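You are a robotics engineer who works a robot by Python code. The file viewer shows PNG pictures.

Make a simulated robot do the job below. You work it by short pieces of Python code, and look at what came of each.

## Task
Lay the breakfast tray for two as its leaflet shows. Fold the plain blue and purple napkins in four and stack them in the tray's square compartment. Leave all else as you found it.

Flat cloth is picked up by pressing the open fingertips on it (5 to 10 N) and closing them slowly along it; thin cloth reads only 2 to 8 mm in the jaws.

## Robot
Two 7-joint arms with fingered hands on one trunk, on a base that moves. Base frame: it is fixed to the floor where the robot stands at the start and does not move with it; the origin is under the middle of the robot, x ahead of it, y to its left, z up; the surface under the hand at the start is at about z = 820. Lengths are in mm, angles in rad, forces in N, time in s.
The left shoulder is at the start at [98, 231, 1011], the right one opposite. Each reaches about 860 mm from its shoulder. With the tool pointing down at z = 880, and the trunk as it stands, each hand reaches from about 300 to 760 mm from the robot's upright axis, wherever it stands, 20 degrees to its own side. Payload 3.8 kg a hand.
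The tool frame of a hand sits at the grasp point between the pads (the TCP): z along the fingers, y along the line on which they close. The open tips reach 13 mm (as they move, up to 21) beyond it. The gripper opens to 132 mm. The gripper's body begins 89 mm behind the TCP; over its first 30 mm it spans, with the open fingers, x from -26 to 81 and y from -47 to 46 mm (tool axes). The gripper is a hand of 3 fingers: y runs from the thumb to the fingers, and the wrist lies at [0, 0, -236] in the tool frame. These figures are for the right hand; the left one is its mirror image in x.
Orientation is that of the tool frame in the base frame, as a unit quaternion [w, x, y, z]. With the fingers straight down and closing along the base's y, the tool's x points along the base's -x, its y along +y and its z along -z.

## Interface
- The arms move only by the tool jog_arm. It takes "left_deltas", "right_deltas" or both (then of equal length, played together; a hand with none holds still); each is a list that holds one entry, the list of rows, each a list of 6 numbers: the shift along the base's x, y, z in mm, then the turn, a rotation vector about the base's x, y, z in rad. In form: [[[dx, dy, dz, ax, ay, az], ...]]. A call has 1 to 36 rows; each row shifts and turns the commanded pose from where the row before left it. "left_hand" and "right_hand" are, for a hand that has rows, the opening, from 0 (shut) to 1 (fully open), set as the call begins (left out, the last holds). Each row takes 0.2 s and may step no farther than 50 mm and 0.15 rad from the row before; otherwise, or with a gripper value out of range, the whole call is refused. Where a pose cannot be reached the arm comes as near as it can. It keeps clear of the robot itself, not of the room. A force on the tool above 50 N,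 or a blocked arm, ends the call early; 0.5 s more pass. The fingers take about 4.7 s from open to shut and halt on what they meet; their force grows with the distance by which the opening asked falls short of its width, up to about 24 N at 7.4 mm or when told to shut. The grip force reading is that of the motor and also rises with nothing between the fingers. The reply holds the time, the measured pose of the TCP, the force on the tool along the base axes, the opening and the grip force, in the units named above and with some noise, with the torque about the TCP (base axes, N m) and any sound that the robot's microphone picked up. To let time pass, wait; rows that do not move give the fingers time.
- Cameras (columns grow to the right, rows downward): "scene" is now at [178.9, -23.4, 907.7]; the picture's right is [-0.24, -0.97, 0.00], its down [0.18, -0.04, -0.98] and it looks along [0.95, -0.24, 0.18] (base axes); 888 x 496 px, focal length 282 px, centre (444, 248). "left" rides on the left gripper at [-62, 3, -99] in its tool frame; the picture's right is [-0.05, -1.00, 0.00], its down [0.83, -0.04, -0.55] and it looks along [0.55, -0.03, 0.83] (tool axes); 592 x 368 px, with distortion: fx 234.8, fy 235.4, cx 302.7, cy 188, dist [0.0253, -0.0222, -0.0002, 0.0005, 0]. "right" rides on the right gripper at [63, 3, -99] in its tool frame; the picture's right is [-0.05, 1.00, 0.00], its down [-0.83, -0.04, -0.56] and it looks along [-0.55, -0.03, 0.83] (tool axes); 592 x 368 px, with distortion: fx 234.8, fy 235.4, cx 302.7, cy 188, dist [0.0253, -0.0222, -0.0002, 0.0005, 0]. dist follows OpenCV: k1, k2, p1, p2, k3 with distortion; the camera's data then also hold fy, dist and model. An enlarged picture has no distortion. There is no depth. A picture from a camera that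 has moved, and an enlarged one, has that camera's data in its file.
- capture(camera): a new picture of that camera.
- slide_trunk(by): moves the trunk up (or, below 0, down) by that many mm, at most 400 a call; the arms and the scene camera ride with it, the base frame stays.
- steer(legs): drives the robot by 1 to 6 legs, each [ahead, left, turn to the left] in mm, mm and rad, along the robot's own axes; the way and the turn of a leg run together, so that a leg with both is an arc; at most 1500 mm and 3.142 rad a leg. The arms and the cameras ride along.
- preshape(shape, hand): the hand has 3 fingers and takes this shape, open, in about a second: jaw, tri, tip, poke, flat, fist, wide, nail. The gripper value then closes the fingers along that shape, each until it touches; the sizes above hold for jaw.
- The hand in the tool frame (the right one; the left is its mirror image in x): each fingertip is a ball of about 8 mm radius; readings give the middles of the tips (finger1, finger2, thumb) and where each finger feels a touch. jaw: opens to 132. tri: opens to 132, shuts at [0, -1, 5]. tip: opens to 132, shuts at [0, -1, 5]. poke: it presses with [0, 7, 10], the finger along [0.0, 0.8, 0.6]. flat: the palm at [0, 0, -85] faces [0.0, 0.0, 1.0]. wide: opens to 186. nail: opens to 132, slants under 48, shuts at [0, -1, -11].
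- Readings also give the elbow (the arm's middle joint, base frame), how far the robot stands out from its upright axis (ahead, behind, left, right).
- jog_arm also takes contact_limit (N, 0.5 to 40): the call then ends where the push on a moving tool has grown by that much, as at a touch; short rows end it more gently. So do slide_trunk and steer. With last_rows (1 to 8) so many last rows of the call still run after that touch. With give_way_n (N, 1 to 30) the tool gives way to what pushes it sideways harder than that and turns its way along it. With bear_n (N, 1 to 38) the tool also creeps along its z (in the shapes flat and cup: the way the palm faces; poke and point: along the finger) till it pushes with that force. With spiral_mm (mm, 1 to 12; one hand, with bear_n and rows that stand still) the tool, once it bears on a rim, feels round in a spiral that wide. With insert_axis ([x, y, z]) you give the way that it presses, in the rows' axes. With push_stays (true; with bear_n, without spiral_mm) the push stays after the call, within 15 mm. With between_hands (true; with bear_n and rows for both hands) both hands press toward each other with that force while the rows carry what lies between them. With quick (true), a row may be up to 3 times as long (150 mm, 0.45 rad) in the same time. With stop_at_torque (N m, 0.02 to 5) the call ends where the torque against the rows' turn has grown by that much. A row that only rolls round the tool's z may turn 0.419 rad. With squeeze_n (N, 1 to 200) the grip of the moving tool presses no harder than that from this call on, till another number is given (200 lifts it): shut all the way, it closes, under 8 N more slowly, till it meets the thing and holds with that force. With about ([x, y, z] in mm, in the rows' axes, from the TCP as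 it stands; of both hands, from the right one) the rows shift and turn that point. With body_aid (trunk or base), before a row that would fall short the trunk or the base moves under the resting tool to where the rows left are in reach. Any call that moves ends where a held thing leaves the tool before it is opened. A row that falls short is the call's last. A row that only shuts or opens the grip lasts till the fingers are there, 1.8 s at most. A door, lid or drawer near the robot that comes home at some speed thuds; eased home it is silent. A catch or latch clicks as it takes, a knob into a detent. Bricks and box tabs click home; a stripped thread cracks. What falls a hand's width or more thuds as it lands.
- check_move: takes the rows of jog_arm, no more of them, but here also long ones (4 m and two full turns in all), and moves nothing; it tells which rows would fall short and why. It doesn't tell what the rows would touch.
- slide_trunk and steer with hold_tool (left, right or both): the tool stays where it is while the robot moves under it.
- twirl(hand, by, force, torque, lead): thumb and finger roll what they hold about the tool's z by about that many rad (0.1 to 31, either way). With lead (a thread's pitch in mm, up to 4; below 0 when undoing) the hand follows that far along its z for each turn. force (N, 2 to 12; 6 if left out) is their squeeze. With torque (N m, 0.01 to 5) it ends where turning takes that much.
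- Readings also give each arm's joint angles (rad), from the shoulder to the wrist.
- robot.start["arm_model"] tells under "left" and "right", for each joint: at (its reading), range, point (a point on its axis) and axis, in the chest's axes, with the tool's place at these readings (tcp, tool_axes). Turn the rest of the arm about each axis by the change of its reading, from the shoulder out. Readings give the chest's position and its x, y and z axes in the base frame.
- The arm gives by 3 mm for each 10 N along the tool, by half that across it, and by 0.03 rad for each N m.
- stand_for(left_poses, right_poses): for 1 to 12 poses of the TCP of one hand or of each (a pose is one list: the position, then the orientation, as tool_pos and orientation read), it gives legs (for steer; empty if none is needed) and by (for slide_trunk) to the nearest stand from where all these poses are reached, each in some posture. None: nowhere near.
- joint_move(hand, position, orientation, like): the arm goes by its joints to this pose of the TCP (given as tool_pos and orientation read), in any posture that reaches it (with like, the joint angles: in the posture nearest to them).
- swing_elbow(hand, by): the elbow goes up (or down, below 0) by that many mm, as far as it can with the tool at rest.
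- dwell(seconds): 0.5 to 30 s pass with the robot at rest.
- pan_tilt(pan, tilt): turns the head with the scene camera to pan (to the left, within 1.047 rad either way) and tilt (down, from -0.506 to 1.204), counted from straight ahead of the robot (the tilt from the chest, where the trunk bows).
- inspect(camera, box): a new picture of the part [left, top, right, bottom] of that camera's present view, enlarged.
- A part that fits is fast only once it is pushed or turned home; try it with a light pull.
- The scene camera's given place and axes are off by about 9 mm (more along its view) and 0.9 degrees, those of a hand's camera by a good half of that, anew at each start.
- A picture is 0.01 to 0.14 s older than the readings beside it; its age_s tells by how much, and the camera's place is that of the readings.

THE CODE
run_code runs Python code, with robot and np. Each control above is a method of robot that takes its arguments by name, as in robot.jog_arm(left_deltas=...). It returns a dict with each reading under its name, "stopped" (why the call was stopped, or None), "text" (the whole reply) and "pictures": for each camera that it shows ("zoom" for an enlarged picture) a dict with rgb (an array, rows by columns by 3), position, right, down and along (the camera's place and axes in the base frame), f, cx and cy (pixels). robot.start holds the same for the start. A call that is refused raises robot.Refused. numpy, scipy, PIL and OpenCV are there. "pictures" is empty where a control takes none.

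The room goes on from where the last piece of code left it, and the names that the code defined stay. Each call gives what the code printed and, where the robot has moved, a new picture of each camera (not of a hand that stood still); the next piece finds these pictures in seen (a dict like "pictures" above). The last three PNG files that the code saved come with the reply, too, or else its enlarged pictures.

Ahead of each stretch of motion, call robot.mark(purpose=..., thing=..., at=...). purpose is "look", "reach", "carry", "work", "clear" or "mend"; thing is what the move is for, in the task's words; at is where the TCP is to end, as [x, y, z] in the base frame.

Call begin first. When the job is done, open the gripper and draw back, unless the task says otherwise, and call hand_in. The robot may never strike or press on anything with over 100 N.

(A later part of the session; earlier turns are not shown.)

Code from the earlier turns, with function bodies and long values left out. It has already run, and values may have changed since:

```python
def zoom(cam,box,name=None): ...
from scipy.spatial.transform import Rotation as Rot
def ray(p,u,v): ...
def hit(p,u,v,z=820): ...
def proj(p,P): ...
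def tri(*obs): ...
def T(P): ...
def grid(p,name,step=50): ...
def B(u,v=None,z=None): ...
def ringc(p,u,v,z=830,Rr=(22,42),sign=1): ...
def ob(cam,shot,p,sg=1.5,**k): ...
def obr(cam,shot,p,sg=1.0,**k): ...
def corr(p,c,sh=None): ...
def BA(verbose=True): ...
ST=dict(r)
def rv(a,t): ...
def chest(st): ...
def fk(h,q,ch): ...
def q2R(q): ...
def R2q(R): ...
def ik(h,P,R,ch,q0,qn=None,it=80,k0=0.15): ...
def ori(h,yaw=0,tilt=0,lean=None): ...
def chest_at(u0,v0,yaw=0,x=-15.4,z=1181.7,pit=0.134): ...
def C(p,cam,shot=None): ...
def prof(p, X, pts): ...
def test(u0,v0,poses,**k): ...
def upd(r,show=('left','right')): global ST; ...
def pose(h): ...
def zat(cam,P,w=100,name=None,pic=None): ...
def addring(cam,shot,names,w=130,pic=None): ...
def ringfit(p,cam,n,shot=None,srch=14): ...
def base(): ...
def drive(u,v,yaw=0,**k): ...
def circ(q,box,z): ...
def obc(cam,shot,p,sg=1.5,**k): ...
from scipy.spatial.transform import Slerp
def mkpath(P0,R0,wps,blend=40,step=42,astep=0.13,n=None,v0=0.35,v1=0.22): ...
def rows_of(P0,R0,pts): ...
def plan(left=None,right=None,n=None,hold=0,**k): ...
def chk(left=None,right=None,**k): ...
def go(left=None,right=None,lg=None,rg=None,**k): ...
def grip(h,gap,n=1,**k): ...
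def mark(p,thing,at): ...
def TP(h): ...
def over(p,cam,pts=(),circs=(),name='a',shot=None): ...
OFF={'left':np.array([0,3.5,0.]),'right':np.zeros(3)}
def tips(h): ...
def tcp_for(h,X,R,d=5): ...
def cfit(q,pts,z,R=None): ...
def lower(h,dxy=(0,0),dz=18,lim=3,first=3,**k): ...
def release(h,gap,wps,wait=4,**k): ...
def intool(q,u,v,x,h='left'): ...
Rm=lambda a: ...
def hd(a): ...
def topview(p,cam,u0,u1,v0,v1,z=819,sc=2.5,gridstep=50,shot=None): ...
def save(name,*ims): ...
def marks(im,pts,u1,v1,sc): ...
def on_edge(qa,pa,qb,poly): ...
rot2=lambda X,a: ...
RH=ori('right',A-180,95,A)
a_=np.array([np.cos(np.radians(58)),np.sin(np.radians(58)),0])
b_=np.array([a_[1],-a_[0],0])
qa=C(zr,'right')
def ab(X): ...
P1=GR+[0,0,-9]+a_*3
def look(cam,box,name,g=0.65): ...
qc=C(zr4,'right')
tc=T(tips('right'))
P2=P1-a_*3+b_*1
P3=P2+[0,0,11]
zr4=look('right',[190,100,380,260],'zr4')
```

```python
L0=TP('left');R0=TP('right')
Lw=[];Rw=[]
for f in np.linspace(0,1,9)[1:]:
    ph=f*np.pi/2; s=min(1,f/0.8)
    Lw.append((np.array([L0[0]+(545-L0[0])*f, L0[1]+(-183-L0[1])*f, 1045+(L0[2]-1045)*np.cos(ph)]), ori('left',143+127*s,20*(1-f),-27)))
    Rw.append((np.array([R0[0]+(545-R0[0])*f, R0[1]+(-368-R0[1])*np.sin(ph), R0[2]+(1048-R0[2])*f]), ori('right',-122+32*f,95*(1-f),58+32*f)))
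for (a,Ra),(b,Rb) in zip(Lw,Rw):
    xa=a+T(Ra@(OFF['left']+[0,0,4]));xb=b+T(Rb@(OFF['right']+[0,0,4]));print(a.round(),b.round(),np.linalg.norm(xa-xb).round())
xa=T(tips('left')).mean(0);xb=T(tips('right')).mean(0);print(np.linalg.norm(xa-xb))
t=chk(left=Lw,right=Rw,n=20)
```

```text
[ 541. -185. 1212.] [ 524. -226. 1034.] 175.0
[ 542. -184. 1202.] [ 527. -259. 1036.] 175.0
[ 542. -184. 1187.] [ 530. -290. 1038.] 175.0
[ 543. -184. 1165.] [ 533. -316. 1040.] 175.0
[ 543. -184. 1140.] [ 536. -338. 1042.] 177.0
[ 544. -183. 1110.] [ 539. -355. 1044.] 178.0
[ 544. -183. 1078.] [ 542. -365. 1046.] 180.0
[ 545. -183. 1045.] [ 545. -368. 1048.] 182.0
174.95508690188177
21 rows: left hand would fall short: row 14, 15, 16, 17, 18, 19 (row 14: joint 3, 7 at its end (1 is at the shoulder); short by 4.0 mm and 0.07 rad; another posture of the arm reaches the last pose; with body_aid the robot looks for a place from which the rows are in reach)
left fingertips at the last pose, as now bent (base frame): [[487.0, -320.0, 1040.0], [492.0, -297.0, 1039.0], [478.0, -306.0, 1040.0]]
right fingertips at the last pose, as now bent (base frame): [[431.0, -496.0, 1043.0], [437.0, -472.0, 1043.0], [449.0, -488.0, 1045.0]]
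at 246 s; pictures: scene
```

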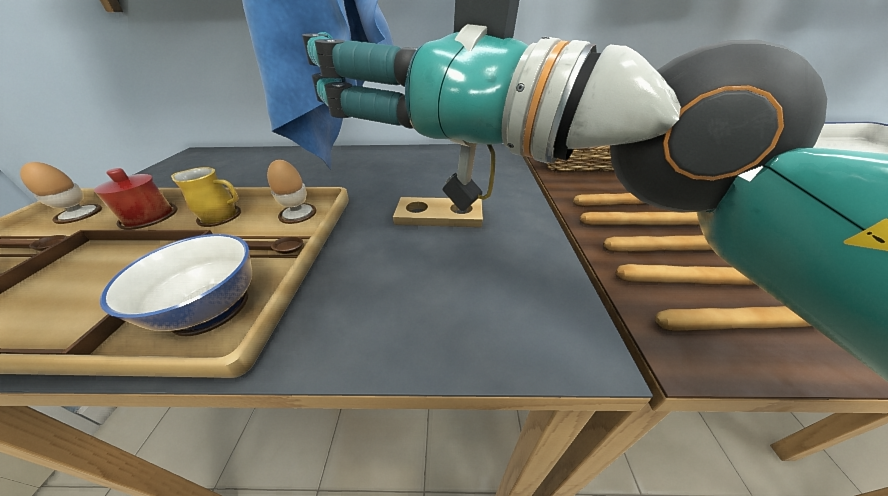

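```python
am=robot.start['arm_model']['left']
print([j['range'] for j in am['joints']] if 'joints' in am else am)
print(np.round(ST['left_joint angles'],2), T(ST['left_elbow']))
for yw in (200,220,240,255,270):
    for z in (1045,840):
        for u in (545,440):
            t=robot.check_move(**plan(left=[(L0,ori('left',143+(yw-143)/2,10,-27)),((545,-183,1045),ori('left',yw)),((u,-183,z),ori('left',yw))]))['text']
            print(yw,z,u,t.split('\n')[0][:200])
```

```text
{'at': [2.92639, 0.52814, -1.96908, 0.53267, -0.74246, 2.00626, -0.97442], 'range': [[-1.15192, 2.96706], [-0.40143, 2.56563], [-2.56563, 2.56563], [0.03491, 2.51327], [-2.86234, 2.86234], [-2.00713, 2.00713], [-3.00197, 3.00197]], 'point': [[20.0, 173.9, 0.0], [24.4, 231.0, 38.5], [44.5, 224.7, 132.9], [104.0, 183.6, 348.7], [133.8, 156.8, 440.0], [213.6, 53.6, 594.8], [243.7, 53.4, 548.7]], 'axis': [[0.0, -0.9553, -0.2955], [-0.9769, -0.0631, 0.204], [-0.2081, 0.0652, -0.9759], [0.8817, 0.4444, -0.1583], [-0.3943, 0.5099, -0.7646], [0.4744, 0.8255, 0.3058], [-0.5473, 0.0045, 0.837]], 'slides': [False, False, False, False, False, False, False], 'tcp': [343.0, 52.6, 396.9], 'tool_axes': [[-0.837, 0.0034, -0.5473], [0.0052, 1.0, -0.0019], [0.5473, -0.0045, -0.837]]}
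[ 2.   1.  -1.1  1.6 -1.4  1.6  2.1] [ 346.1  105.  1336.9]
200 1045 545 every row is in reach
200 1045 440 every row is in reach
200 840 545 left hand would fall short: row 15, 16 (row 15: the arm would meet the other arm; short by 19.0 mm and 0.0 rad; the last pose is in reach with the trunk moved by -50.0 mm; with body_aid the robot look
200 840 440 left hand would fall short: row 15, 16, 17 (row 15: the arm would meet the other arm; short by 18.0 mm and 0.0 rad; the last pose is in reach with the trunk moved by -50.0 mm; with body_aid the robot 
220 1045 545 every row is in reach
220 1045 440 every row is in reach
220 840 545 left hand would fall short: row 18, 19 (row 18: the arm would meet the other arm; short by 19.0 mm and 0.0 rad; the last pose is in reach with the trunk moved by -50.0 mm; with body_aid the robot look
220 840 440 left hand would fall short: row 17, 18, 19 (row 17: joint 3, 7 at its end (1 is at the shoulder); short by 32.0 mm and 0.017 rad; the last pose is in reach with the trunk moved by -50.0 mm; with body_
240 1045 545 left hand would fall short: row 15 (row 15: joint 3, 7 at its end (1 is at the shoulder); short by 13.0 mm and 0.087 rad; another posture of the arm reaches the last pose; with body_aid the robot look
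240 1045 440 left hand would fall short: row 15, 16, 18 (row 15: joint 3, 7 at its end (1 is at the shoulder); short by 22.0 mm and 0.105 rad; another posture of the arm reaches the last pose; with body_aid the ro
240 840 545 left hand would fall short: row 14, 15, 18 (row 14: joint 3, 7 at its end (1 is at the shoulder); short by 9.0 mm and 0.052 rad; the last pose is in reach with the trunk moved by -50.0 mm; with body_a
240 840 440 left hand would fall short: row 15, 17, 19, 21 (row 15: joint 3, 7 at its end (1 is at the shoulder); short by 31.0 mm and 0.105 rad; the last pose is in reach with the trunk moved by -50.0 mm; with b
255 1045 545 left hand would fall short: row 14, 15, 16, 17 (row 14: joint 3, 7 at its end (1 is at the shoulder); short by 11.0 mm and 0.07 rad; another posture of the arm reaches the last pose; with body_aid the
255 1045 440 left hand would fall short: row 14, 15, 16, 17, 18, 20 (row 14: joint 3, 7 at its end (1 is at the shoulder); short by 6.0 mm and 0.035 rad; another posture of the arm reaches the last pose; with body
255 840 545 left hand would fall short: row 14, 15, 16, 17, 20 (row 14: joint 3, 7 at its end (1 is at the shoulder); short by 11.0 mm and 0.07 rad; the last pose is in reach with the trunk moved by -50.0 mm; wit
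255 840 440 left hand would fall short: row 14, 15, 16, 17, 19, 21, 23 (row 14: joint 3, 7 at its end (1 is at the shoulder); short by 7.0 mm and 0.052 rad; the last pose is in reach with the trunk moved by -50.0
270 1045 545 left hand would fall short: row 14, 15, 16, 17, 18, 19 (row 14: joint 3, 7 at its end (1 is at the shoulder); short by 10.0 mm and 0.07 rad; another posture of the arm reaches the last pose; with body
270 1045 440 left hand would fall short: row 14, 15, 16, 17, 18, 19, 20, 21 (row 14: joint 3, 7 at its end (1 is at the shoulder); short by 6.0 mm and 0.052 rad; another posture of the arm reaches the last pose; w
270 840 545 left hand would fall short: row 14, 15, 16, 17, 18, 19, 22 (row 14: joint 3, 7 at its end (1 is at the shoulder); short by 10.0 mm and 0.07 rad; the last pose is in reach with the trunk moved by -50.0
270 840 440 left hand would fall short: row 14, 15, 16, 17, 18, 19, 21, 23, 25 (row 14: joint 3, 7 at its end (1 is at the shoulder); short by 7.0 mm and 0.052 rad; the last pose is in reach with the trunk moved
at 246 s; pictures: scene
```

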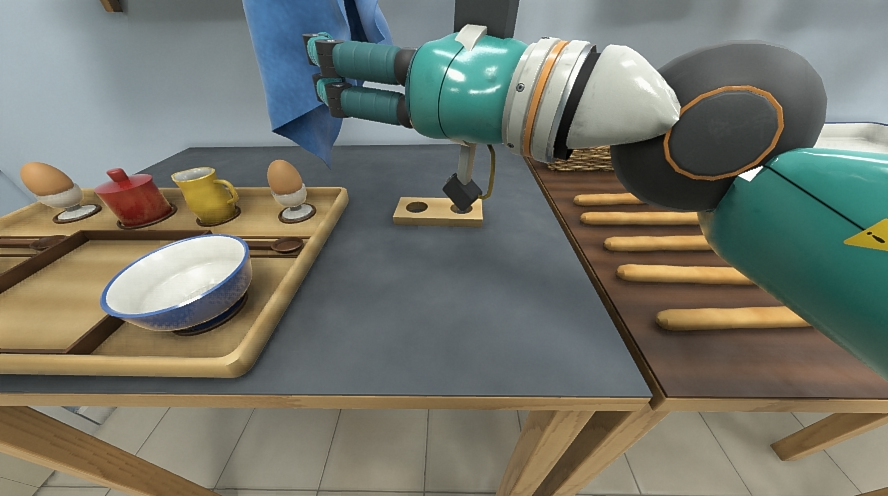

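```python
ch=chest(ST); print(ch)
q0=np.array(ST['left_joint angles'])
for yw in (225,240,255,270):
  for (u,z) in ((545,1045),(440,890),(490,836)):
    out=[]
    for q3 in (-1.4,-1.0,-0.6,-0.2):
        qn=np.array([1.0,0.6,q3,1.3,-0.9,1.6,2.6])
        q,ep,ea,pts=ik('left',B(u,-183,z),ori('left',yw),ch,qn,qn=qn,it=120,k0=0.3)
        out.append(f"{np.round(q,2).tolist()} e{ep:.0f},{ea:.2f} elb{T(pts[3]).round().tolist()}")
    print(yw,u,z);print('   '+'\n   '.join(out[::3]))
```

```text
(array([ -23.8, -266. , 1182.5]), array([[ 1. ,  0.2,  0.1],
       [-0.2,  1. , -0. ],
       [-0.1,  0. ,  1. ]]))
225 545 1045
   [2.14, 0.77, -1.88, 1.5, -1.0, 1.27, 2.98] e1,0.34 elb[360.0, 40.0, 1356.0]
   [1.39, 0.5, -0.61, 1.51, -1.93, 1.99, 2.98] e35,0.47 elb[396.0, 28.0, 1133.0]
225 440 890
   [0.84, 0.32, -0.55, 1.97, -2.35, 1.99, 2.98] e59,0.55 elb[306.0, 27.0, 962.0]
   [0.78, 0.13, -0.38, 1.99, -2.64, 1.99, 2.98] e106,0.52 elb[286.0, -26.0, 938.0]
225 490 836
   [0.81, 0.27, -0.51, 1.69, -2.51, 1.99, 2.98] e18,0.25 elb[298.0, 13.0, 952.0]
   [0.75, 0.13, -0.37, 1.68, -2.72, 1.99, 2.98] e40,0.19 elb[281.0, -22.0, 934.0]
240 545 1045
   [2.31, 0.69, -2.16, 1.5, -0.76, 1.11, 2.98] e1,0.46 elb[343.0, 7.0, 1395.0]
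   [1.34, 0.4, -0.48, 1.53, -2.12, 1.99, 2.98] e66,0.72 elb[394.0, 4.0, 1111.0]
240 440 890
   [0.74, 0.03, -0.35, 2.0, -2.82, 1.99, 2.98] e118,0.65 elb[272.0, -53.0, 929.0]
   [0.73, -0.06, -0.27, 2.03, -2.84, 1.99, 2.98] e138,0.68 elb[264.0, -78.0, 927.0]
240 490 836
   [0.72, 0.02, -0.27, 1.69, -2.84, 1.99, 2.98] e53,0.32 elb[266.0, -53.0, 924.0]
   [0.71, -0.0, -0.25, 1.7, -2.84, 1.99, 2.98] e57,0.33 elb[263.0, -58.0, 923.0]
255 545 1045
   [2.58, 0.4, -2.55, 1.5, -0.09, 0.91, 2.98] e71,0.39 elb[299.0, -95.0, 1440.0]
   [1.29, 0.16, -0.25, 1.57, -2.57, 1.99, 2.98] e126,0.90 elb[383.0, -59.0, 1080.0]
255 440 890
   [0.69, -0.15, -0.27, 2.11, -2.84, 1.99, 2.98] e161,0.91 elb[245.0, -104.0, 920.0]
   [0.69, -0.15, -0.27, 2.13, -2.84, 1.99, 2.98] e166,0.93 elb[245.0, -105.0, 921.0]
255 490 836
   [0.67, -0.09, -0.2, 1.76, -2.84, 1.99, 2.98] e80,0.58 elb[248.0, -81.0, 916.0]
   [0.67, -0.09, -0.19, 1.76, -2.84, 1.99, 2.98] e80,0.58 elb[248.0, -81.0, 916.0]
270 545 1045
   [2.71, 0.28, -2.55, 1.61, 0.24, 0.89, 2.98] e167,0.59 elb[263.0, -140.0, 1455.0]
   [1.29, -0.13, 0.01, 1.72, -2.84, 1.99, 2.98] e192,1.15 elb[357.0, -137.0, 1064.0]
270 440 890
   [0.62, -0.25, -0.3, 2.28, -2.84, 1.99, 2.98] e203,1.23 elb[218.0, -132.0, 914.0]
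   [0.61, -0.26, -0.31, 2.29, -2.84, 1.99, 2.98] e205,1.24 elb[217.0, -132.0, 914.0]
270 490 836
   [0.62, -0.17, -0.15, 1.85, -2.84, 1.99, 2.98] e110,0.85 elb[228.0, -104.0, 910.0]
   [0.62, -0.18, -0.15, 1.85, -2.84, 1.99, 2.98] e111,0.85 elb[228.0, -104.0, 910.0]
at 246 s; pictures: none, as the robot has not moved
```

```python
def spread(du,vv=-335,zz=1045,ly=178):
    Lw=[];Rw=[]
    for f in np.linspace(0,1,7)[1:]:
        ph=f*np.pi/2
        Rl=ori('left',143+(ly-143)*f,20*(1-f),-27); Rr=ori('right',-122-58*f,95*(1-f),58-58*f)
        xl=np.array([XL0[0]+(562+du-XL0[0])*f, XL0[1]+(vv-XL0[1])*f, zz+(XL0[2]-zz)*np.cos(ph)])
        zr_=XR0[2]+(zz-XR0[2])*f; D=176+8*f; r=np.sqrt(max(D*D-(xl[2]-zr_)**2,0))*min(1,f*6)
        Hh=np.radians(205-25*f)
        xr=np.array([xl[0]+r*np.cos(Hh),xl[1]+r*np.sin(Hh),zr_])
        Lw.append((tcp_for('left',xl,Rl,4),Rl));Rw.append((tcp_for('right',xr,Rr,4),Rr))
    return Lw,Rw
XL0=T(tips('left')).mean(0);XR0=T(tips('right')).mean(0);print(XL0,XR0)
for du in (0,40,80):
    Lw,Rw=spread(du)
    print(du,[w[0].round().tolist() for w in Rw])
    L2=Lw+[(Lw[-1][0]+[0,125,-160],Lw[-1][1]),(Lw[-1][0]+[0,75,-212],Lw[-1][1])]
    R2=Rw+[(Rw[-1][0]+[0,125,-160],Rw[-1][1]),(Rw[-1][0]+[0,75,-212],Rw[-1][1])]
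    t=robot.check_move(**plan(left=L2,right=R2))['text'];print(t[:700])
    for w in (L2[-3],L2[-2],L2[-1]):
        q,ep,ea,pts=ik('left',B(w[0]),w[1],ch,q0,qn=np.array([1.2,0.8,-1.1,1.4,-1.4,1.6,2.4]),it=120);print('   L',np.round(q,2).tolist(),round(ep),round(ea,2),T(pts[3]).round())
print([ (k,ST[k]) for k in ST if 'stand' in k or 'out' in k])
```

```text
[ 540.4 -188.3 1210.3] [ 524.1 -184.6 1036.2]
0 [[480.0, -239.0, 1036.0], [444.0, -269.0, 1040.0], [412.0, -292.0, 1044.0], [389.0, -309.0, 1048.0], [376.0, -322.0, 1051.0], [375.0, -332.0, 1054.0]]
right hand would fall short: row 6, 7, 8, 9, 10, 11, 12 (row 6: joint 4, 5 at its end (1 is at the shoulder); short by 8.0 mm and 0.052 rad; another posture of the arm reaches the last pose; with body_aid the robot looks for a place from which the rows are in reach)
left fingertips at the last pose, as now bent (base frame): [[472.0, -383.0, 832.0], [495.0, -390.0, 831.0], [487.0, -375.0, 832.0]]
right fingertips at the last pose, as now bent (base frame): [[294.0, -326.0, 838.0], [317.0, -332.0, 838.0], [302.0, -345.0, 840.0]]
   L [1.82, 0.29, -1.15, 1.0, -1.55, 1.73, 2.62] 0 0.0 [ 400.  -85. 1238.]
   L [1.43, 0.57, -1.21, 1.37, -1.74, 1.54, 2.61] 0 0.0 [ 394.   41. 1140.]
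   L [1.42, 0.4, -1.27, 1.2, -1.79, 1.45, 2.61] 0 0.0 [ 396.  -11. 1115.]
40 [[487.0, -239.0, 1036.0], [457.0, -269.0, 1040.0], [432.0, -292.0, 1044.0], [415.0, -309.0, 1048.0], [409.0, -322.0, 1051.0], [415.0, -332.0, 1054.0]]
right hand would fall short: row 7, 8, 16, 17 (row 7: joint 4, 5 at its end (1 is at the shoulder); short by 9.0 mm and 0.07 rad; another posture of the arm reaches the last pose; with body_aid the robot looks for a place from which the rows are in reach)
left fingertips at the last pose, as now bent (base frame): [[511.0, -392.0, 832.0], [534.0, -399.0, 831.0], [526.0, -384.0, 832.0]]
right fingertips at the last pose, as now bent (base frame): [[333.0, -336.0, 838.0], [356.0, -341.0, 838.0], [341.0, -354.0, 840.0]]
   L [1.87, 0.17, -1.18, 0.65, -1.55, 1.71, 2.4] 0 0.0 [ 389. -126. 1244.]
   L [1.48, 0.5, -1.23, 1.14, -1.71, 1.51, 2.46] 0 0.0 [ 400.   13. 1147.]
   L [1.47, 0.31, -1.28, 0.93, -1.74, 1.42, 2.44] 0 0.0 [ 398.  -44. 1122.]
80 [[493.0, -239.0, 1036.0], [471.0, -269.0, 1040.0], [452.0, -292.0, 1044.0], [442.0, -309.0, 1048.0], [442.0, -322.0, 1051.0], [455.0, -332.0, 1054.0]]
left hand would fall short: row 11, 12 (row 11: the arm is stretched; short by 5.0 mm and 0.017 rad; another posture of the arm reaches the last pose; with body_aid the robot looks for a place from which the rows are in reach)
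left fingertips at the last pose, as now bent (base frame): [[550.0, -402.0, 832.0], [573.0, -408.0, 831.0], [565.0, -394.0, 832.0]]
right fingertips at the last pose, as now bent (base frame): [[372.0, -345.0, 838.0], [395.0, -351.0, 838.0], [380.0, -364.0, 840.0]]
   L [1.92, 0.07, -1.24, 0.35, -1.53, 1.68, 2.22] 18 0.01 [ 376. -159. 1246.]
   L [1.54, 0.38, -1.25, 0.83, -1.67, 1.49, 2.28] 0 0.0 [ 404.  -28. 1153.]
   L [1.54, 0.13, -1.3, 0.47, -1.67, 1.39, 2.17] 0 0.0 [ 390. -107. 1130.]
[('stands out', [510.0, 280.0, 440.0, 410.0]), ("left joints allow a turn about the tool's z of", [5.061, -0.873]), ("right joints allow a turn about the tool's z of", [1.92, -5.061])]
at 246 s; pictures: scene
```

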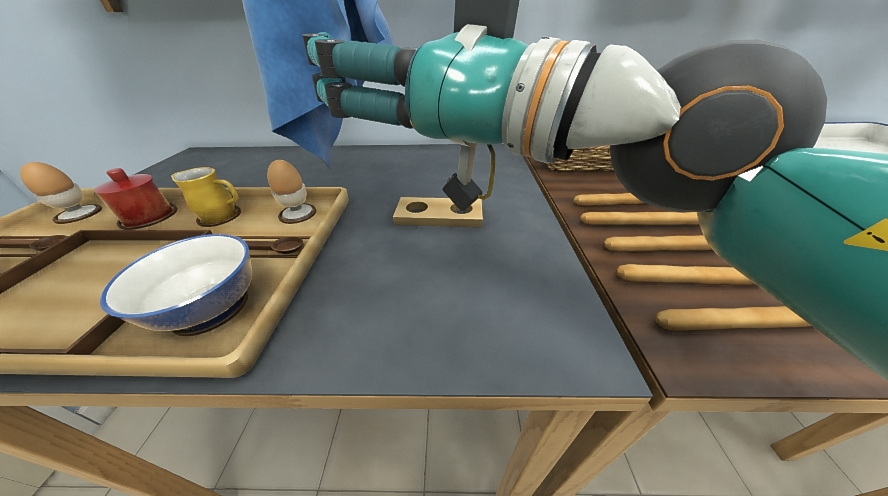

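```python
def spread(du,vv=-250,zz=1045,ly=180,H0=235,pw=1.0,N=8,tl=0,Hend=180):
    Lw=[];Rw=[]
    for f in np.linspace(0,1,N+1)[1:]:
        g=min(1,f/0.7); ph=g*np.pi/2; k=max(0,(f-0.35)/0.65)
        H=H0+(Hend-H0)*k
        Rl=ori('left',143+(ly-143)*g,20*(1-g),-27); Rr=ori('right',H-360+3*(1-g),tl+(95-tl)*(1-g)**pw,H-180+3*(1-g))
        xl=np.array([XL0[0]+(566+du-XL0[0])*g, XL0[1]+(vv-XL0[1])*k, zz+(XL0[2]-zz)*np.cos(ph)])
        zr_=XR0[2]+(zz-XR0[2])*g; D=175+9*g; r=np.sqrt(max(D*D-(xl[2]-zr_)**2,0))
        xr=np.array([xl[0]+r*np.cos(np.radians(H)),xl[1]+r*np.sin(np.radians(H)),zr_])
        Lw.append((tcp_for('left',xl,Rl,4),Rl));Rw.append((tcp_for('right',xr,Rr,4),Rr))
    return Lw,Rw
for du in (0,30,60):
  for tl in (0,-12,12):
    Lw,Rw=spread(du,tl=tl)
    L2=Lw+[(Lw[-1][0]+[0,120,-160],Lw[-1][1]),(Lw[-1][0]+[0,70,-212],Lw[-1][1])]
    R2=Rw+[(Rw[-1][0]+[0,120,-160],Rw[-1][1]),(Rw[-1][0]+[0,70,-212],Rw[-1][1])]
    d=plan(left=L2,right=R2)
    t=robot.check_move(**d)['text'];print(du,tl,len(d['left_deltas'][0]),[l[:150] for l in t.split('\n') if 'fingertips' not in l])
```

```text
0 0 27 ['every row is in reach']
0 -12 28 ['every row is in reach']
0 12 25 ['right hand would fall short: row 15, 16, 17 (row 15: joint 6, 7 at its end (1 is at the shoulder); short by 13.0 mm and 0.105 rad; another posture of ']
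30 0 27 ['every row is in reach']
30 -12 28 ['every row is in reach']
30 12 25 ['right hand would fall short: row 16, 17 (row 16: joint 6, 7 at its end (1 is at the shoulder); short by 16.0 mm and 0.122 rad; another posture of the ']
60 0 27 ['every row is in reach']
60 -12 28 ['every row is in reach']
60 12 25 ['right hand would fall short: row 16, 17 (row 16: joint 6, 7 at its end (1 is at the shoulder); short by 7.0 mm and 0.052 rad; another posture of the a']
at 246 s; pictures: scene
```

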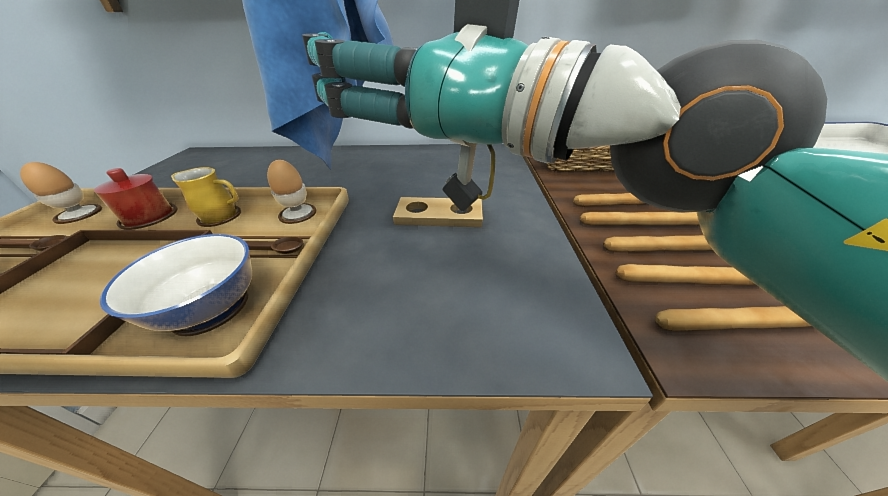

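```python
def ease(n):
    i=np.arange(n);w=np.minimum(1,np.minimum(0.35+0.33*i,0.22+0.26*(n-1-i)));return np.cumsum(w)/w.sum()
def rows2(fun,n,hold=0,fs=None):
    L=[fun(f) for f in (ease(n) if fs is None else fs)];d={}
    for h in L[0]:
        d[h+'_deltas']=[rows_of(*pose(h),[(B(w[h][0]),w[h][1]) for w in L])+[[0.]*6]*hold]
    return d
def rmax(d): return {k:(np.linalg.norm(np.array(v[0])[:,:3],axis=1).max().round(),np.linalg.norm(np.array(v[0])[:,3:],axis=1).max().round(3)) for k,v in d.items()}
def ck(d):
    t=robot.check_move(**d)['text'];print(rmax(d),[l[:260] for l in t.split('\n') if 'fingertips' not in l]);return 'every row' in t
def sp(f,vv=-250,zz=1045):
    g=min(1,f/0.7); g=g*g*(3-2*g)*0.5+g*0.5; ph=g*np.pi/2; k=max(0,(f-0.35)/0.65)
    H=235-55*k
    Rl=ori('left',143+37*g,20*(1-g),-27); Rr=ori('right',H-360+3*(1-g),95*(1-g),H-180+3*(1-g))
    xl=np.array([XL0[0]+(566-XL0[0])*g, XL0[1]+(vv-XL0[1])*k, zz+(XL0[2]-zz)*np.cos(ph)])
    zr_=XR0[2]+(zz-XR0[2])*g; D=174+9*g; r=np.sqrt(max(D*D-(xl[2]-zr_)**2,0))
    xr=np.array([xl[0]+r*np.cos(np.radians(H)),xl[1]+r*np.sin(np.radians(H)),zr_])+(XR0-[XL0[0],XL0[1],XR0[2]])*(1-g)**3
    return {'left':(tcp_for('left',xl,Rl,4),Rl),'right':(tcp_for('right',xr,Rr,4),Rr)}
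d=rows2(sp,25,hold=3)
if ck(d):
    mark('work','blue napkin',sp(1)['right'][0])
    upd(robot.jog_arm(**d))
    print(T(tips('left')),T(tips('right')))
```

```text
{'left_deltas': (np.float64(18.0), np.float64(0.058)), 'right_deltas': (np.float64(16.0), np.float64(0.149))} ['every row is in reach']
t=251.8 stop=None
 left T[ 565.5 -246.5 1048.6] F[ 0.3 -0.   0.2] gap 0.0 gf 7.0 q [1.84, 0.58, -1.34, 1.26, -1.36, 1.6, 2.64] elb[ 398.    1. 1268.]
 right T[ 379.8 -246.7 1053.8] F[-0.3 -0.3  0. ] gap 2.4 gf 6.5 q [2.4, 0.64, -1.86, 1.93, -0.9, 1.05, 3.01] elb[ 322. -507. 1423.]
  left_mean force: [0.17, -0.23, 0.13] | right_mean force: [-0.28, -0.03, -0.03] | left joints allow a turn about the tool's z of: [5.585, -0.349] | right joints allow a turn about the tool's z of: [0.873, -6.283]
[[ 553.8 -253.9 1043.9]
 [ 577.5 -253.4 1042.2]
 [ 565.6 -241.9 1044. ]] [[ 371.4 -241.4 1044. ]
 [ 394.8 -241.2 1045. ]
 [ 383.  -256.5 1046.3]]
at 252 s; pictures: scene, right, left
```

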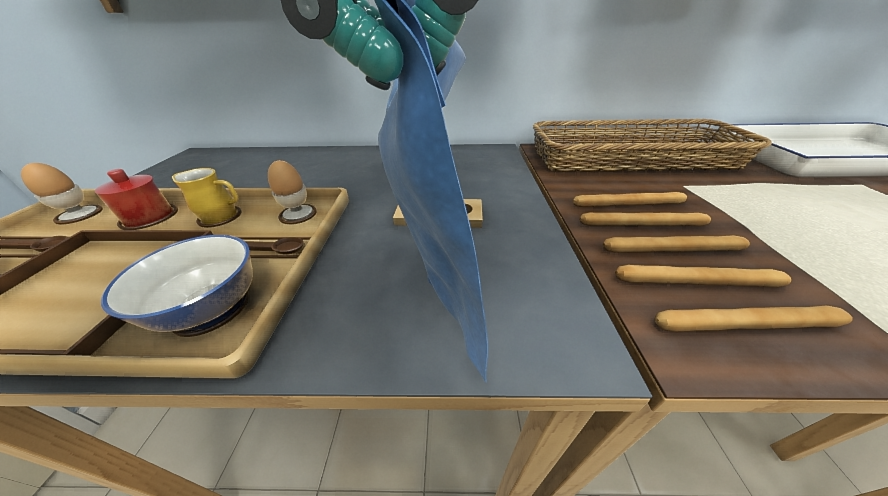

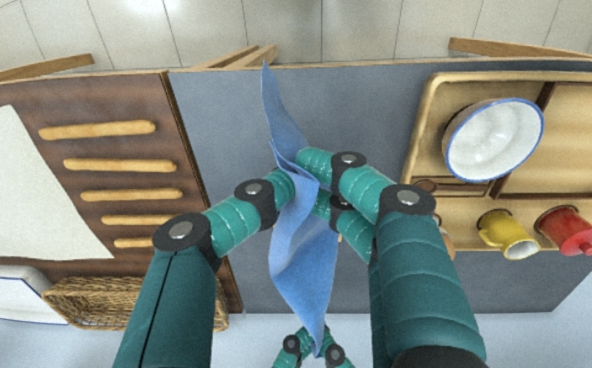

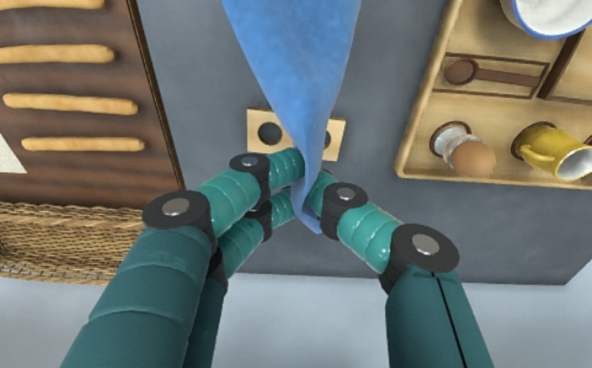

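```python
qs=C(seen['scene'],'scene');qr=C(seen['right'],'right')
X,e=tri((qs,486,381),(qr,266,57));print('K4',T(X),e)
zs=look('scene',[340,0,560,400],'zs',0.8)
zr=look('right',[200,40,400,368],'zr',0.8)
zs2=look('scene',[340,0,520,130],'zs2',0.8)
print(T(qs['position']))
```

```text
K4 [ 339.2 -284.1  880.7] [3.9, 3.9]
[ 255.1 -266.4 1052.1]
at 253 s; pictures: zs.png, zr.png, zs2.png
```

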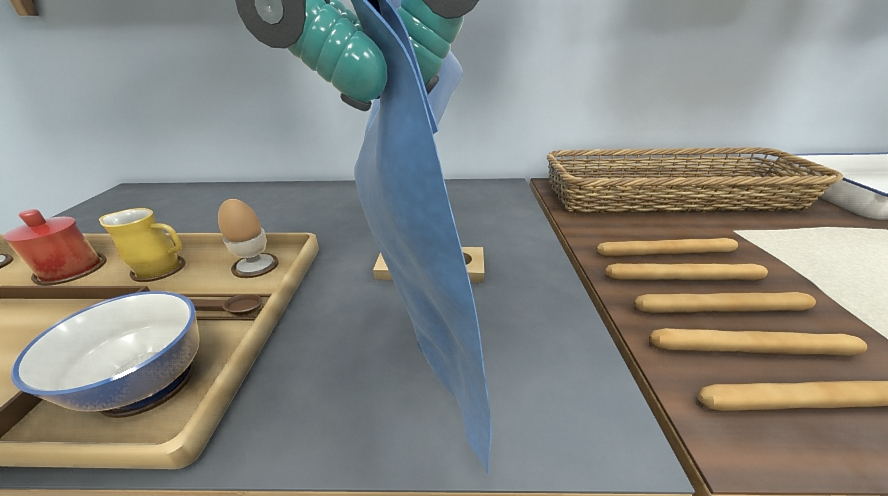

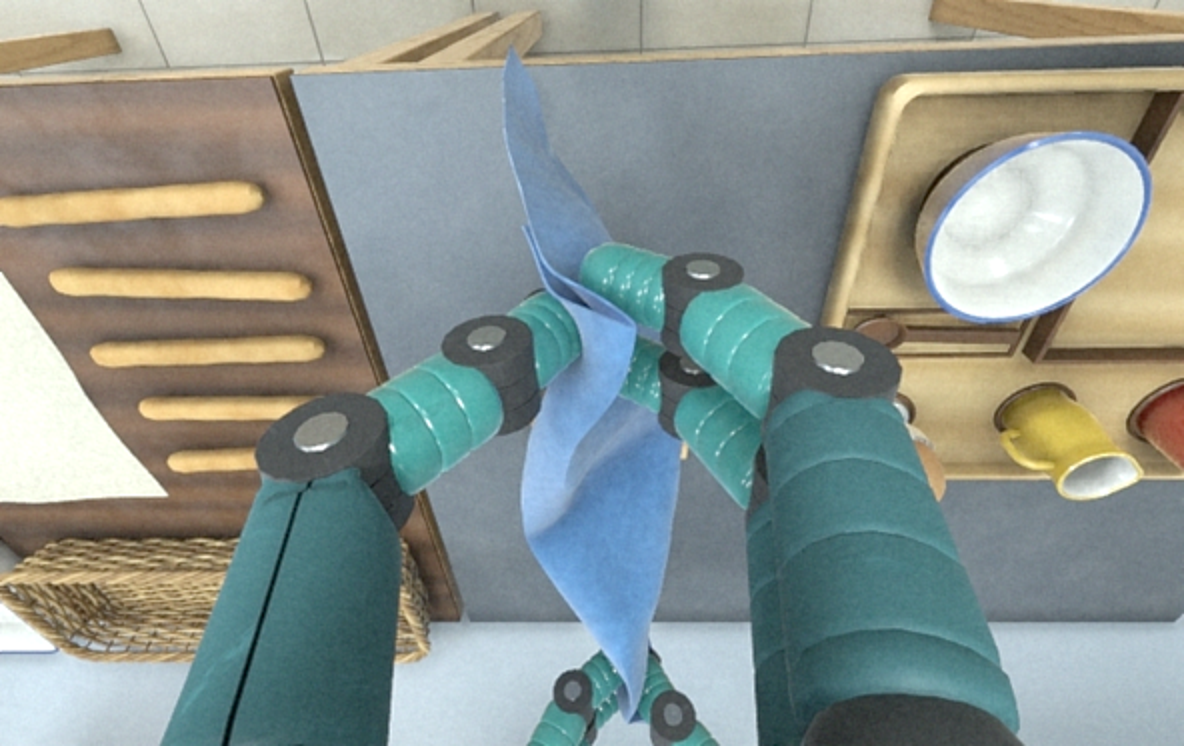

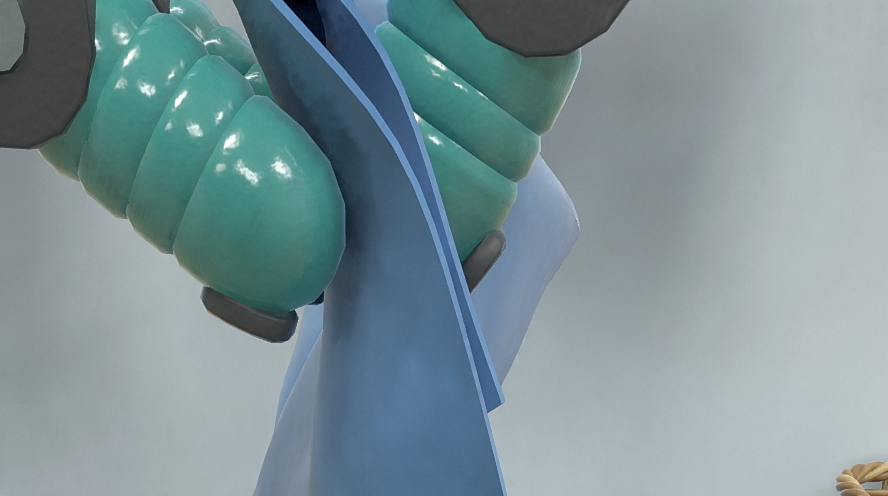

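```python
def cen(h): t=T(tips(h));return (t[:2].mean(0)+t[2])/2
def pair(wl,wr,n,hold=0,blend=25):
    """wl, wr: lists of (tip centre, R), run in step"""
    W={'left':[(cen('left'),pose('left')[1])]+wl,'right':[(cen('right'),pose('right')[1])]+wr}
    L=[max(max(np.linalg.norm(np.array(W[h][i+1][0])-W[h][i][0]),Rot.from_matrix(W[h][i+1][1]@W[h][i][1].T).magnitude()*250) for h in W) for i in range(len(wl))];S=np.r_[0,np.cumsum(L)]
    def fun(f):
        s_=min(f*S[-1],S[-1]);o={}
        for h in W:
            Pa=np.array([w[0] for w in W[h]],float);lin=lambda x:np.array([np.interp(x,S,Pa[:,k]) for k in range(3)]);X=lin(s_)
            for i in range(1,len(S)-1):
                b=min(blend,L[i-1]/2,L[i]/2)
                if abs(s_-S[i])<b:
                    t=(s_-S[i]+b)/(2*b);X=(1-t)**2*lin(S[i]-b)+2*t*(1-t)*Pa[i]+t*t*lin(S[i]+b)
            R=Slerp(S,Rot.from_matrix(np.array([w[1] for w in W[h]])))(s_).as_matrix()
            tp=np.array(ST[h+'_fingertips']);c=(tp[:2].mean(0)+tp[2])/2+OFF[h]
            o[h]=(X-T(R@c),R)
        return o
    return rows2(fun,n,hold)
RL=ori('left',180);RR=ori('right',-174)
pts=[(8,-283,1008),(16,-268,975),(16,-138,877)]
wl=[((566+a,b,c),RL) for a,b,c in pts];wr=[((383+a,b,c),RR) for a,b,c in pts]
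d=pair(wl,wr,16,hold=2)
if ck(d):
    mark('work','blue napkin',wr[-1][0])
    upd(robot.jog_arm(**d))
    print(cen('left'),cen('right'))
```

```text
{'left_deltas': (np.float64(19.0), np.float64(0.002)), 'right_deltas': (np.float64(19.0), np.float64(0.038))} ['every row is in reach']
t=256.4 stop=None
 left T[ 581.8 -137.1  881.9] F[ 0.1 -0.6  0.4] gap 0.0 gf 7.0 q [1.55, 0.74, -1.46, 1.38, -1.54, 1.34, 2.52] elb[ 389.   81. 1185.]
 right T[ 395.  -136.3  885.7] F[-0.1 -0.3  0.4] gap 1.8 gf 7.0 q [2.21, 0.11, -2.02, 1.54, -0.95, 0.8, 2.96] elb[ 354. -361. 1316.]
  left_mean force: [-0.08, -0.38, 0.4] | right_mean force: [-0.3, -0.09, 0.17] | left joints allow a turn about the tool's z of: [5.411, -0.524] | right joints allow a turn about the tool's z of: [1.047, -6.109]
[ 581.9 -138.4  876.8] [ 398.4 -138.1  877.1]
at 256 s; pictures: scene, right, left
```

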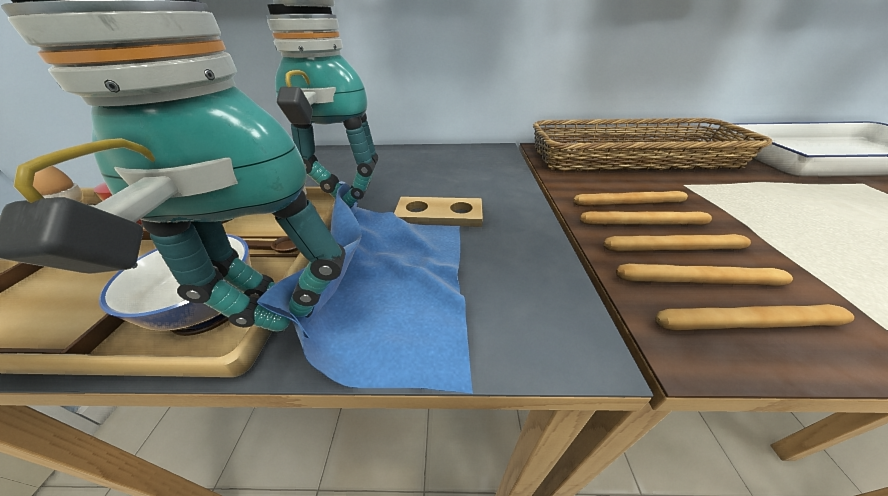

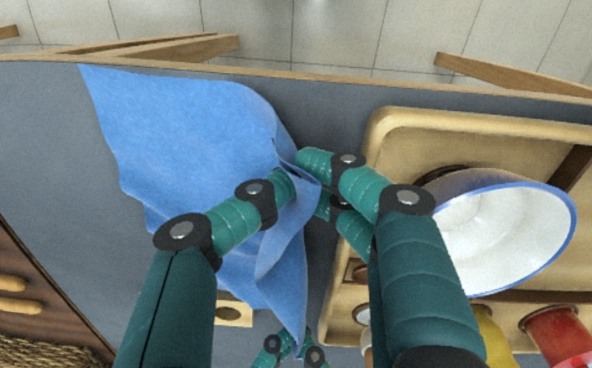

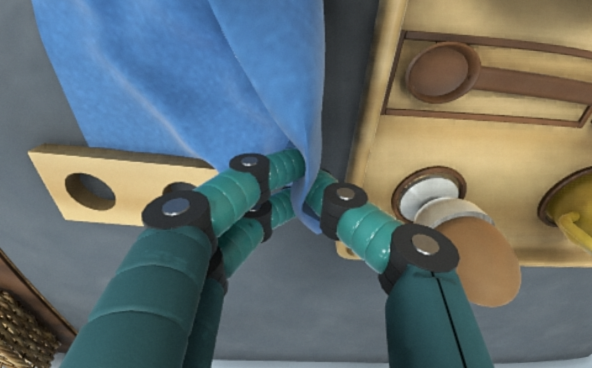

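```python
zs=look('scene',[230,160,520,410],'zs',0.9)
tv=topview(zs,'scene',331,661,-340,-80,z=818,sc=2.5)
tv2=topview(seen['left'],'left',331,661,-340,-80,z=818,sc=2.5)
tv3=topview(seen['right'],'right',331,661,-340,-80,z=818,sc=2.5)
save('tv',tv,tv2,tv3)
```

```text
at 256 s; pictures: zs.png, tv.png
```

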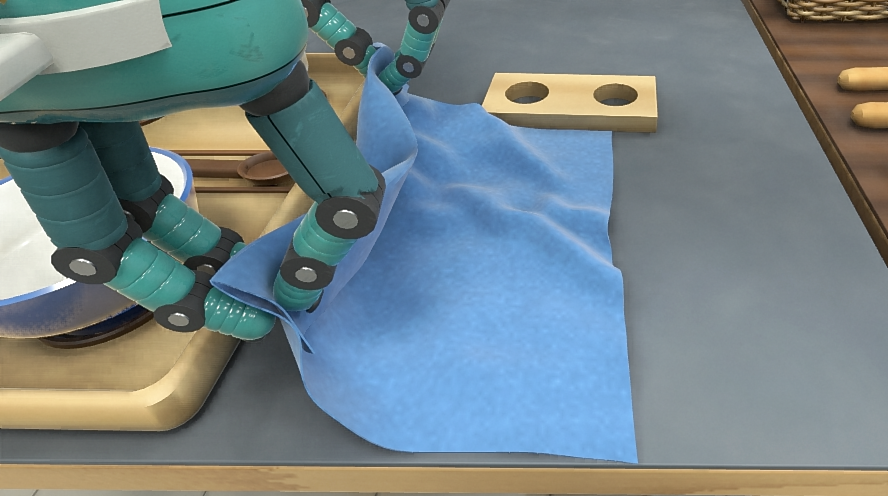

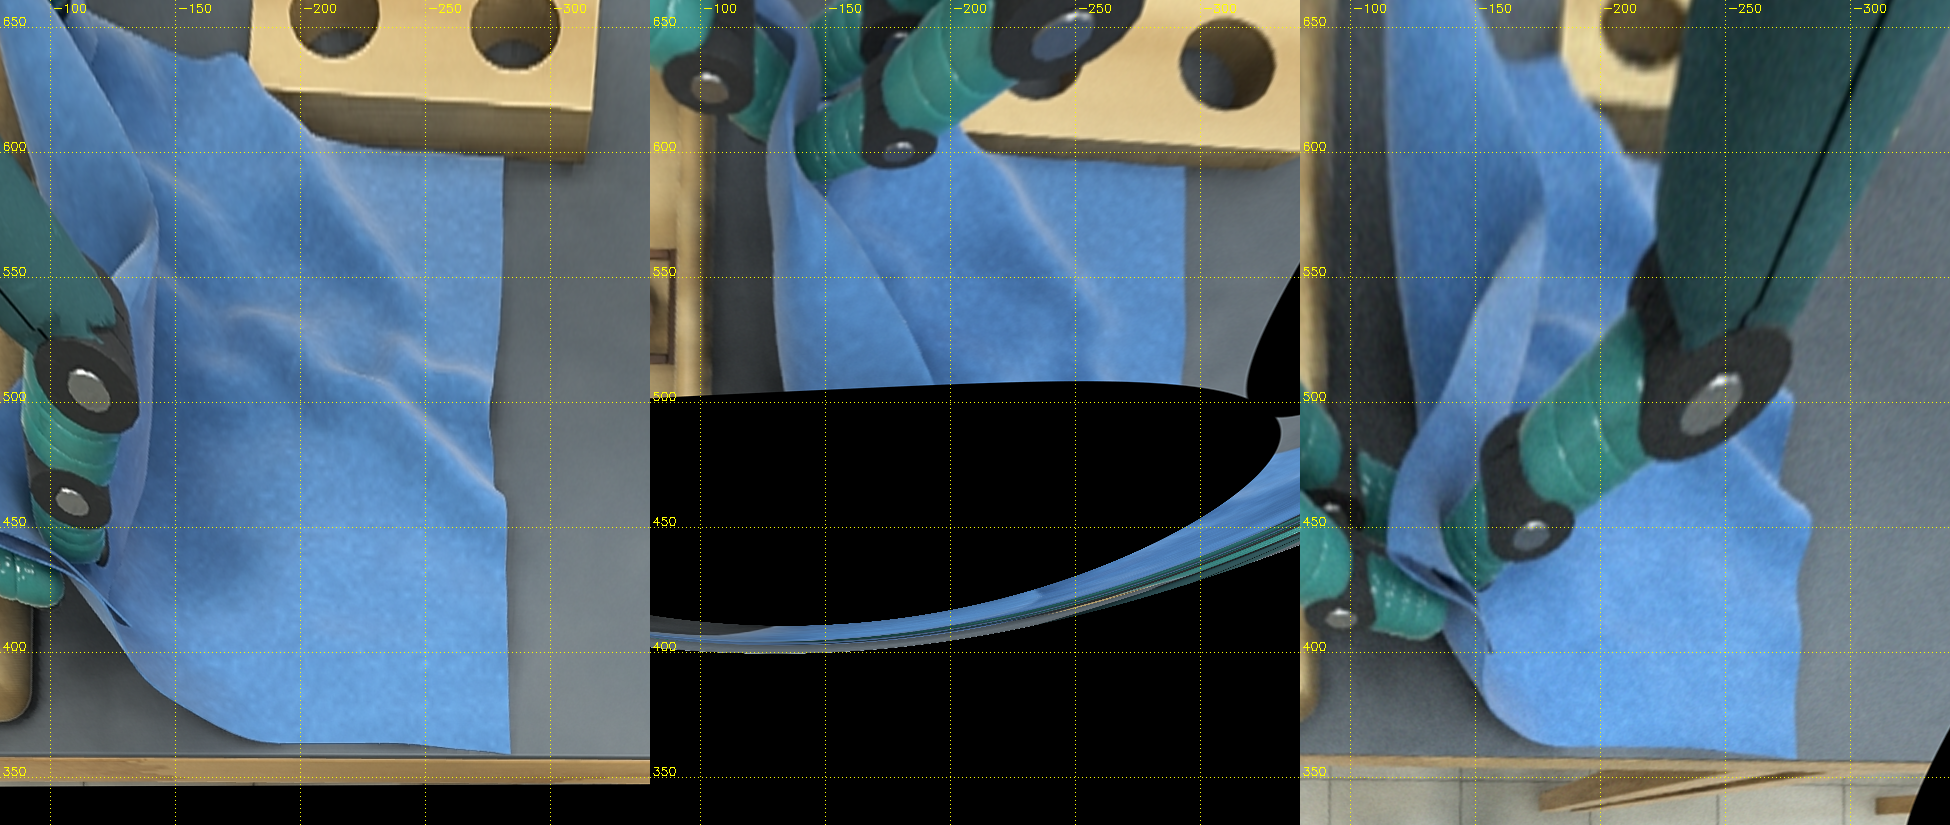

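```python
qs=C(zs,'scene')
def onu(q,px,u):
    o,d=ray(q,*px);o=T(o);d=T(d);return o+d*(u-o[0])/d[0]
P=[T(hit(qs,637,462,818)),T(hit(qs,400,451,818))]+[onu(qs,p,u) for p,u in [((350,432),365),((310,398),370),((297,365),376),((283,318),382),((212,283),384),((250,292),384),((285,312),383),((312,352),381)]]
P=np.array(P);print(P.round());print(np.cumsum(np.linalg.norm(np.diff(P,axis=0),axis=1)).round())
print(proj(qs,tips('right')),proj(qs,tips('left')))
z2=look('scene',[300,160,400,235],'z2',0.9)
print(proj(C(z2,'scene'),tips('left')))
z3=look('left',[250,130,390,260],'z3',0.9)
```

```text
[[ 360. -284.  818.]
 [ 364. -186.  818.]
 [ 365. -169.  832.]
 [ 370. -156.  849.]
 [ 376. -153.  862.]
 [ 382. -153.  883.]
 [ 384. -132.  900.]
 [ 384. -144.  895.]
 [ 383. -154.  885.]
 [ 381. -157.  863.]]
[ 98. 120. 142. 156. 178. 205. 217. 231. 254.]
[[239.2 321. ]
 [262.  274.9]
 [288.9 290.1]] [[399.8  80.7]
 [409.1  65.7]
 [386.4  71.8]]
[[462.2 269.2]
 [493.2 218.9]
 [417.5 239.4]]
at 256 s; pictures: z2.png, z3.png
```

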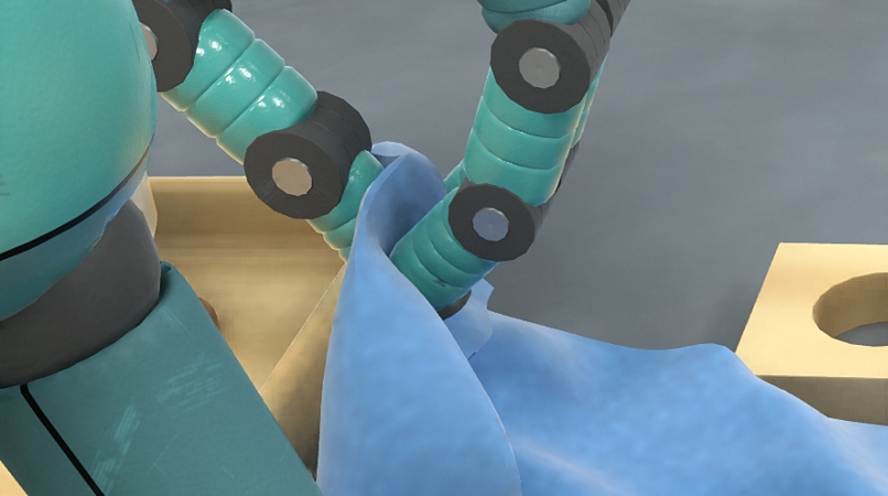

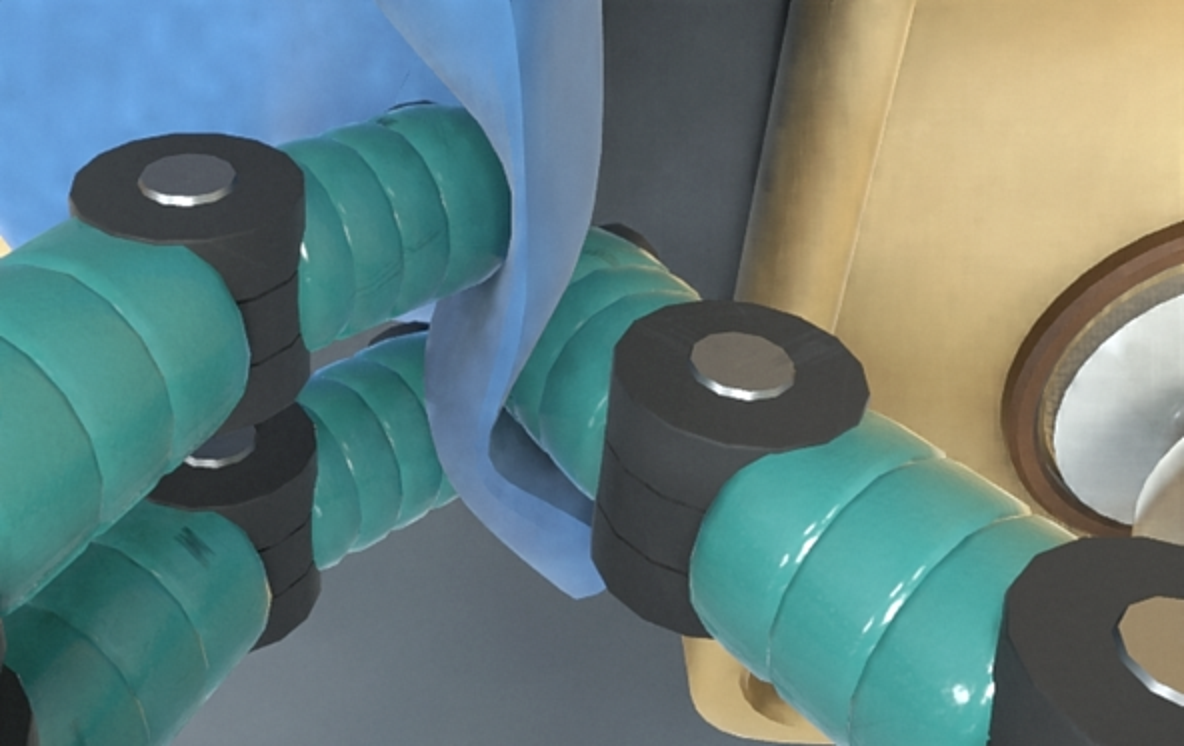

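```python
RL2=ori('left',180,17,-90);RR2=ori('right',-174,17,-90)
RL1=ori('left',180,9,-90);RR1=ori('right',-174,9,-90)
wl=[((572,-190,878),RL1),((563,-231,853),RL2),((562,-225,835),RL2)]
wr=[((388,-176,878),RR1),((379,-210,853),RR2),((378,-204,835),RR2)]
d=pair(wl,wr,12,hold=1,blend=15)
if ck(d):
    mark('work','blue napkin',wr[-1][0])
    upd(robot.jog_arm(**d))
    print(T(tips('left')),T(tips('right')))
    zs=look('scene',[270,160,520,410],'zs',0.9)
```

```text
{'left_deltas': (np.float64(13.0), np.float64(0.039)), 'right_deltas': (np.float64(11.0), np.float64(0.039))} ['every row is in reach']
t=259.1 stop=None
 left T[ 562.  -222.4  839.6] F[-0.7 -0.6  1.4] gap 0.0 gf 6.8 q [1.41, 0.69, -1.4, 1.4, -1.5, 1.08, 2.52] elb[ 385.   76. 1139.]
 right T[ 374.8 -199.6  842.3] F[-0.1 -0.7  0.7] gap 1.8 gf 6.9 q [2.2, -0.04, -2.13, 1.51, -0.93, 0.96, 3.0] elb[ 341. -325. 1291.]
  left joints allow a turn about the tool's z of: [5.411, -0.524] | right joints allow a turn about the tool's z of: [0.698, -6.109]
[[ 550.3 -231.   837.3]
 [ 574.  -230.9  835.5]
 [ 562.  -219.4  833.8]] [[ 365.4 -198.2  832.3]
 [ 390.6 -196.6  830.9]
 [ 379.1 -210.8  838. ]]
at 259 s; pictures: scene, right, left, zs.png
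```

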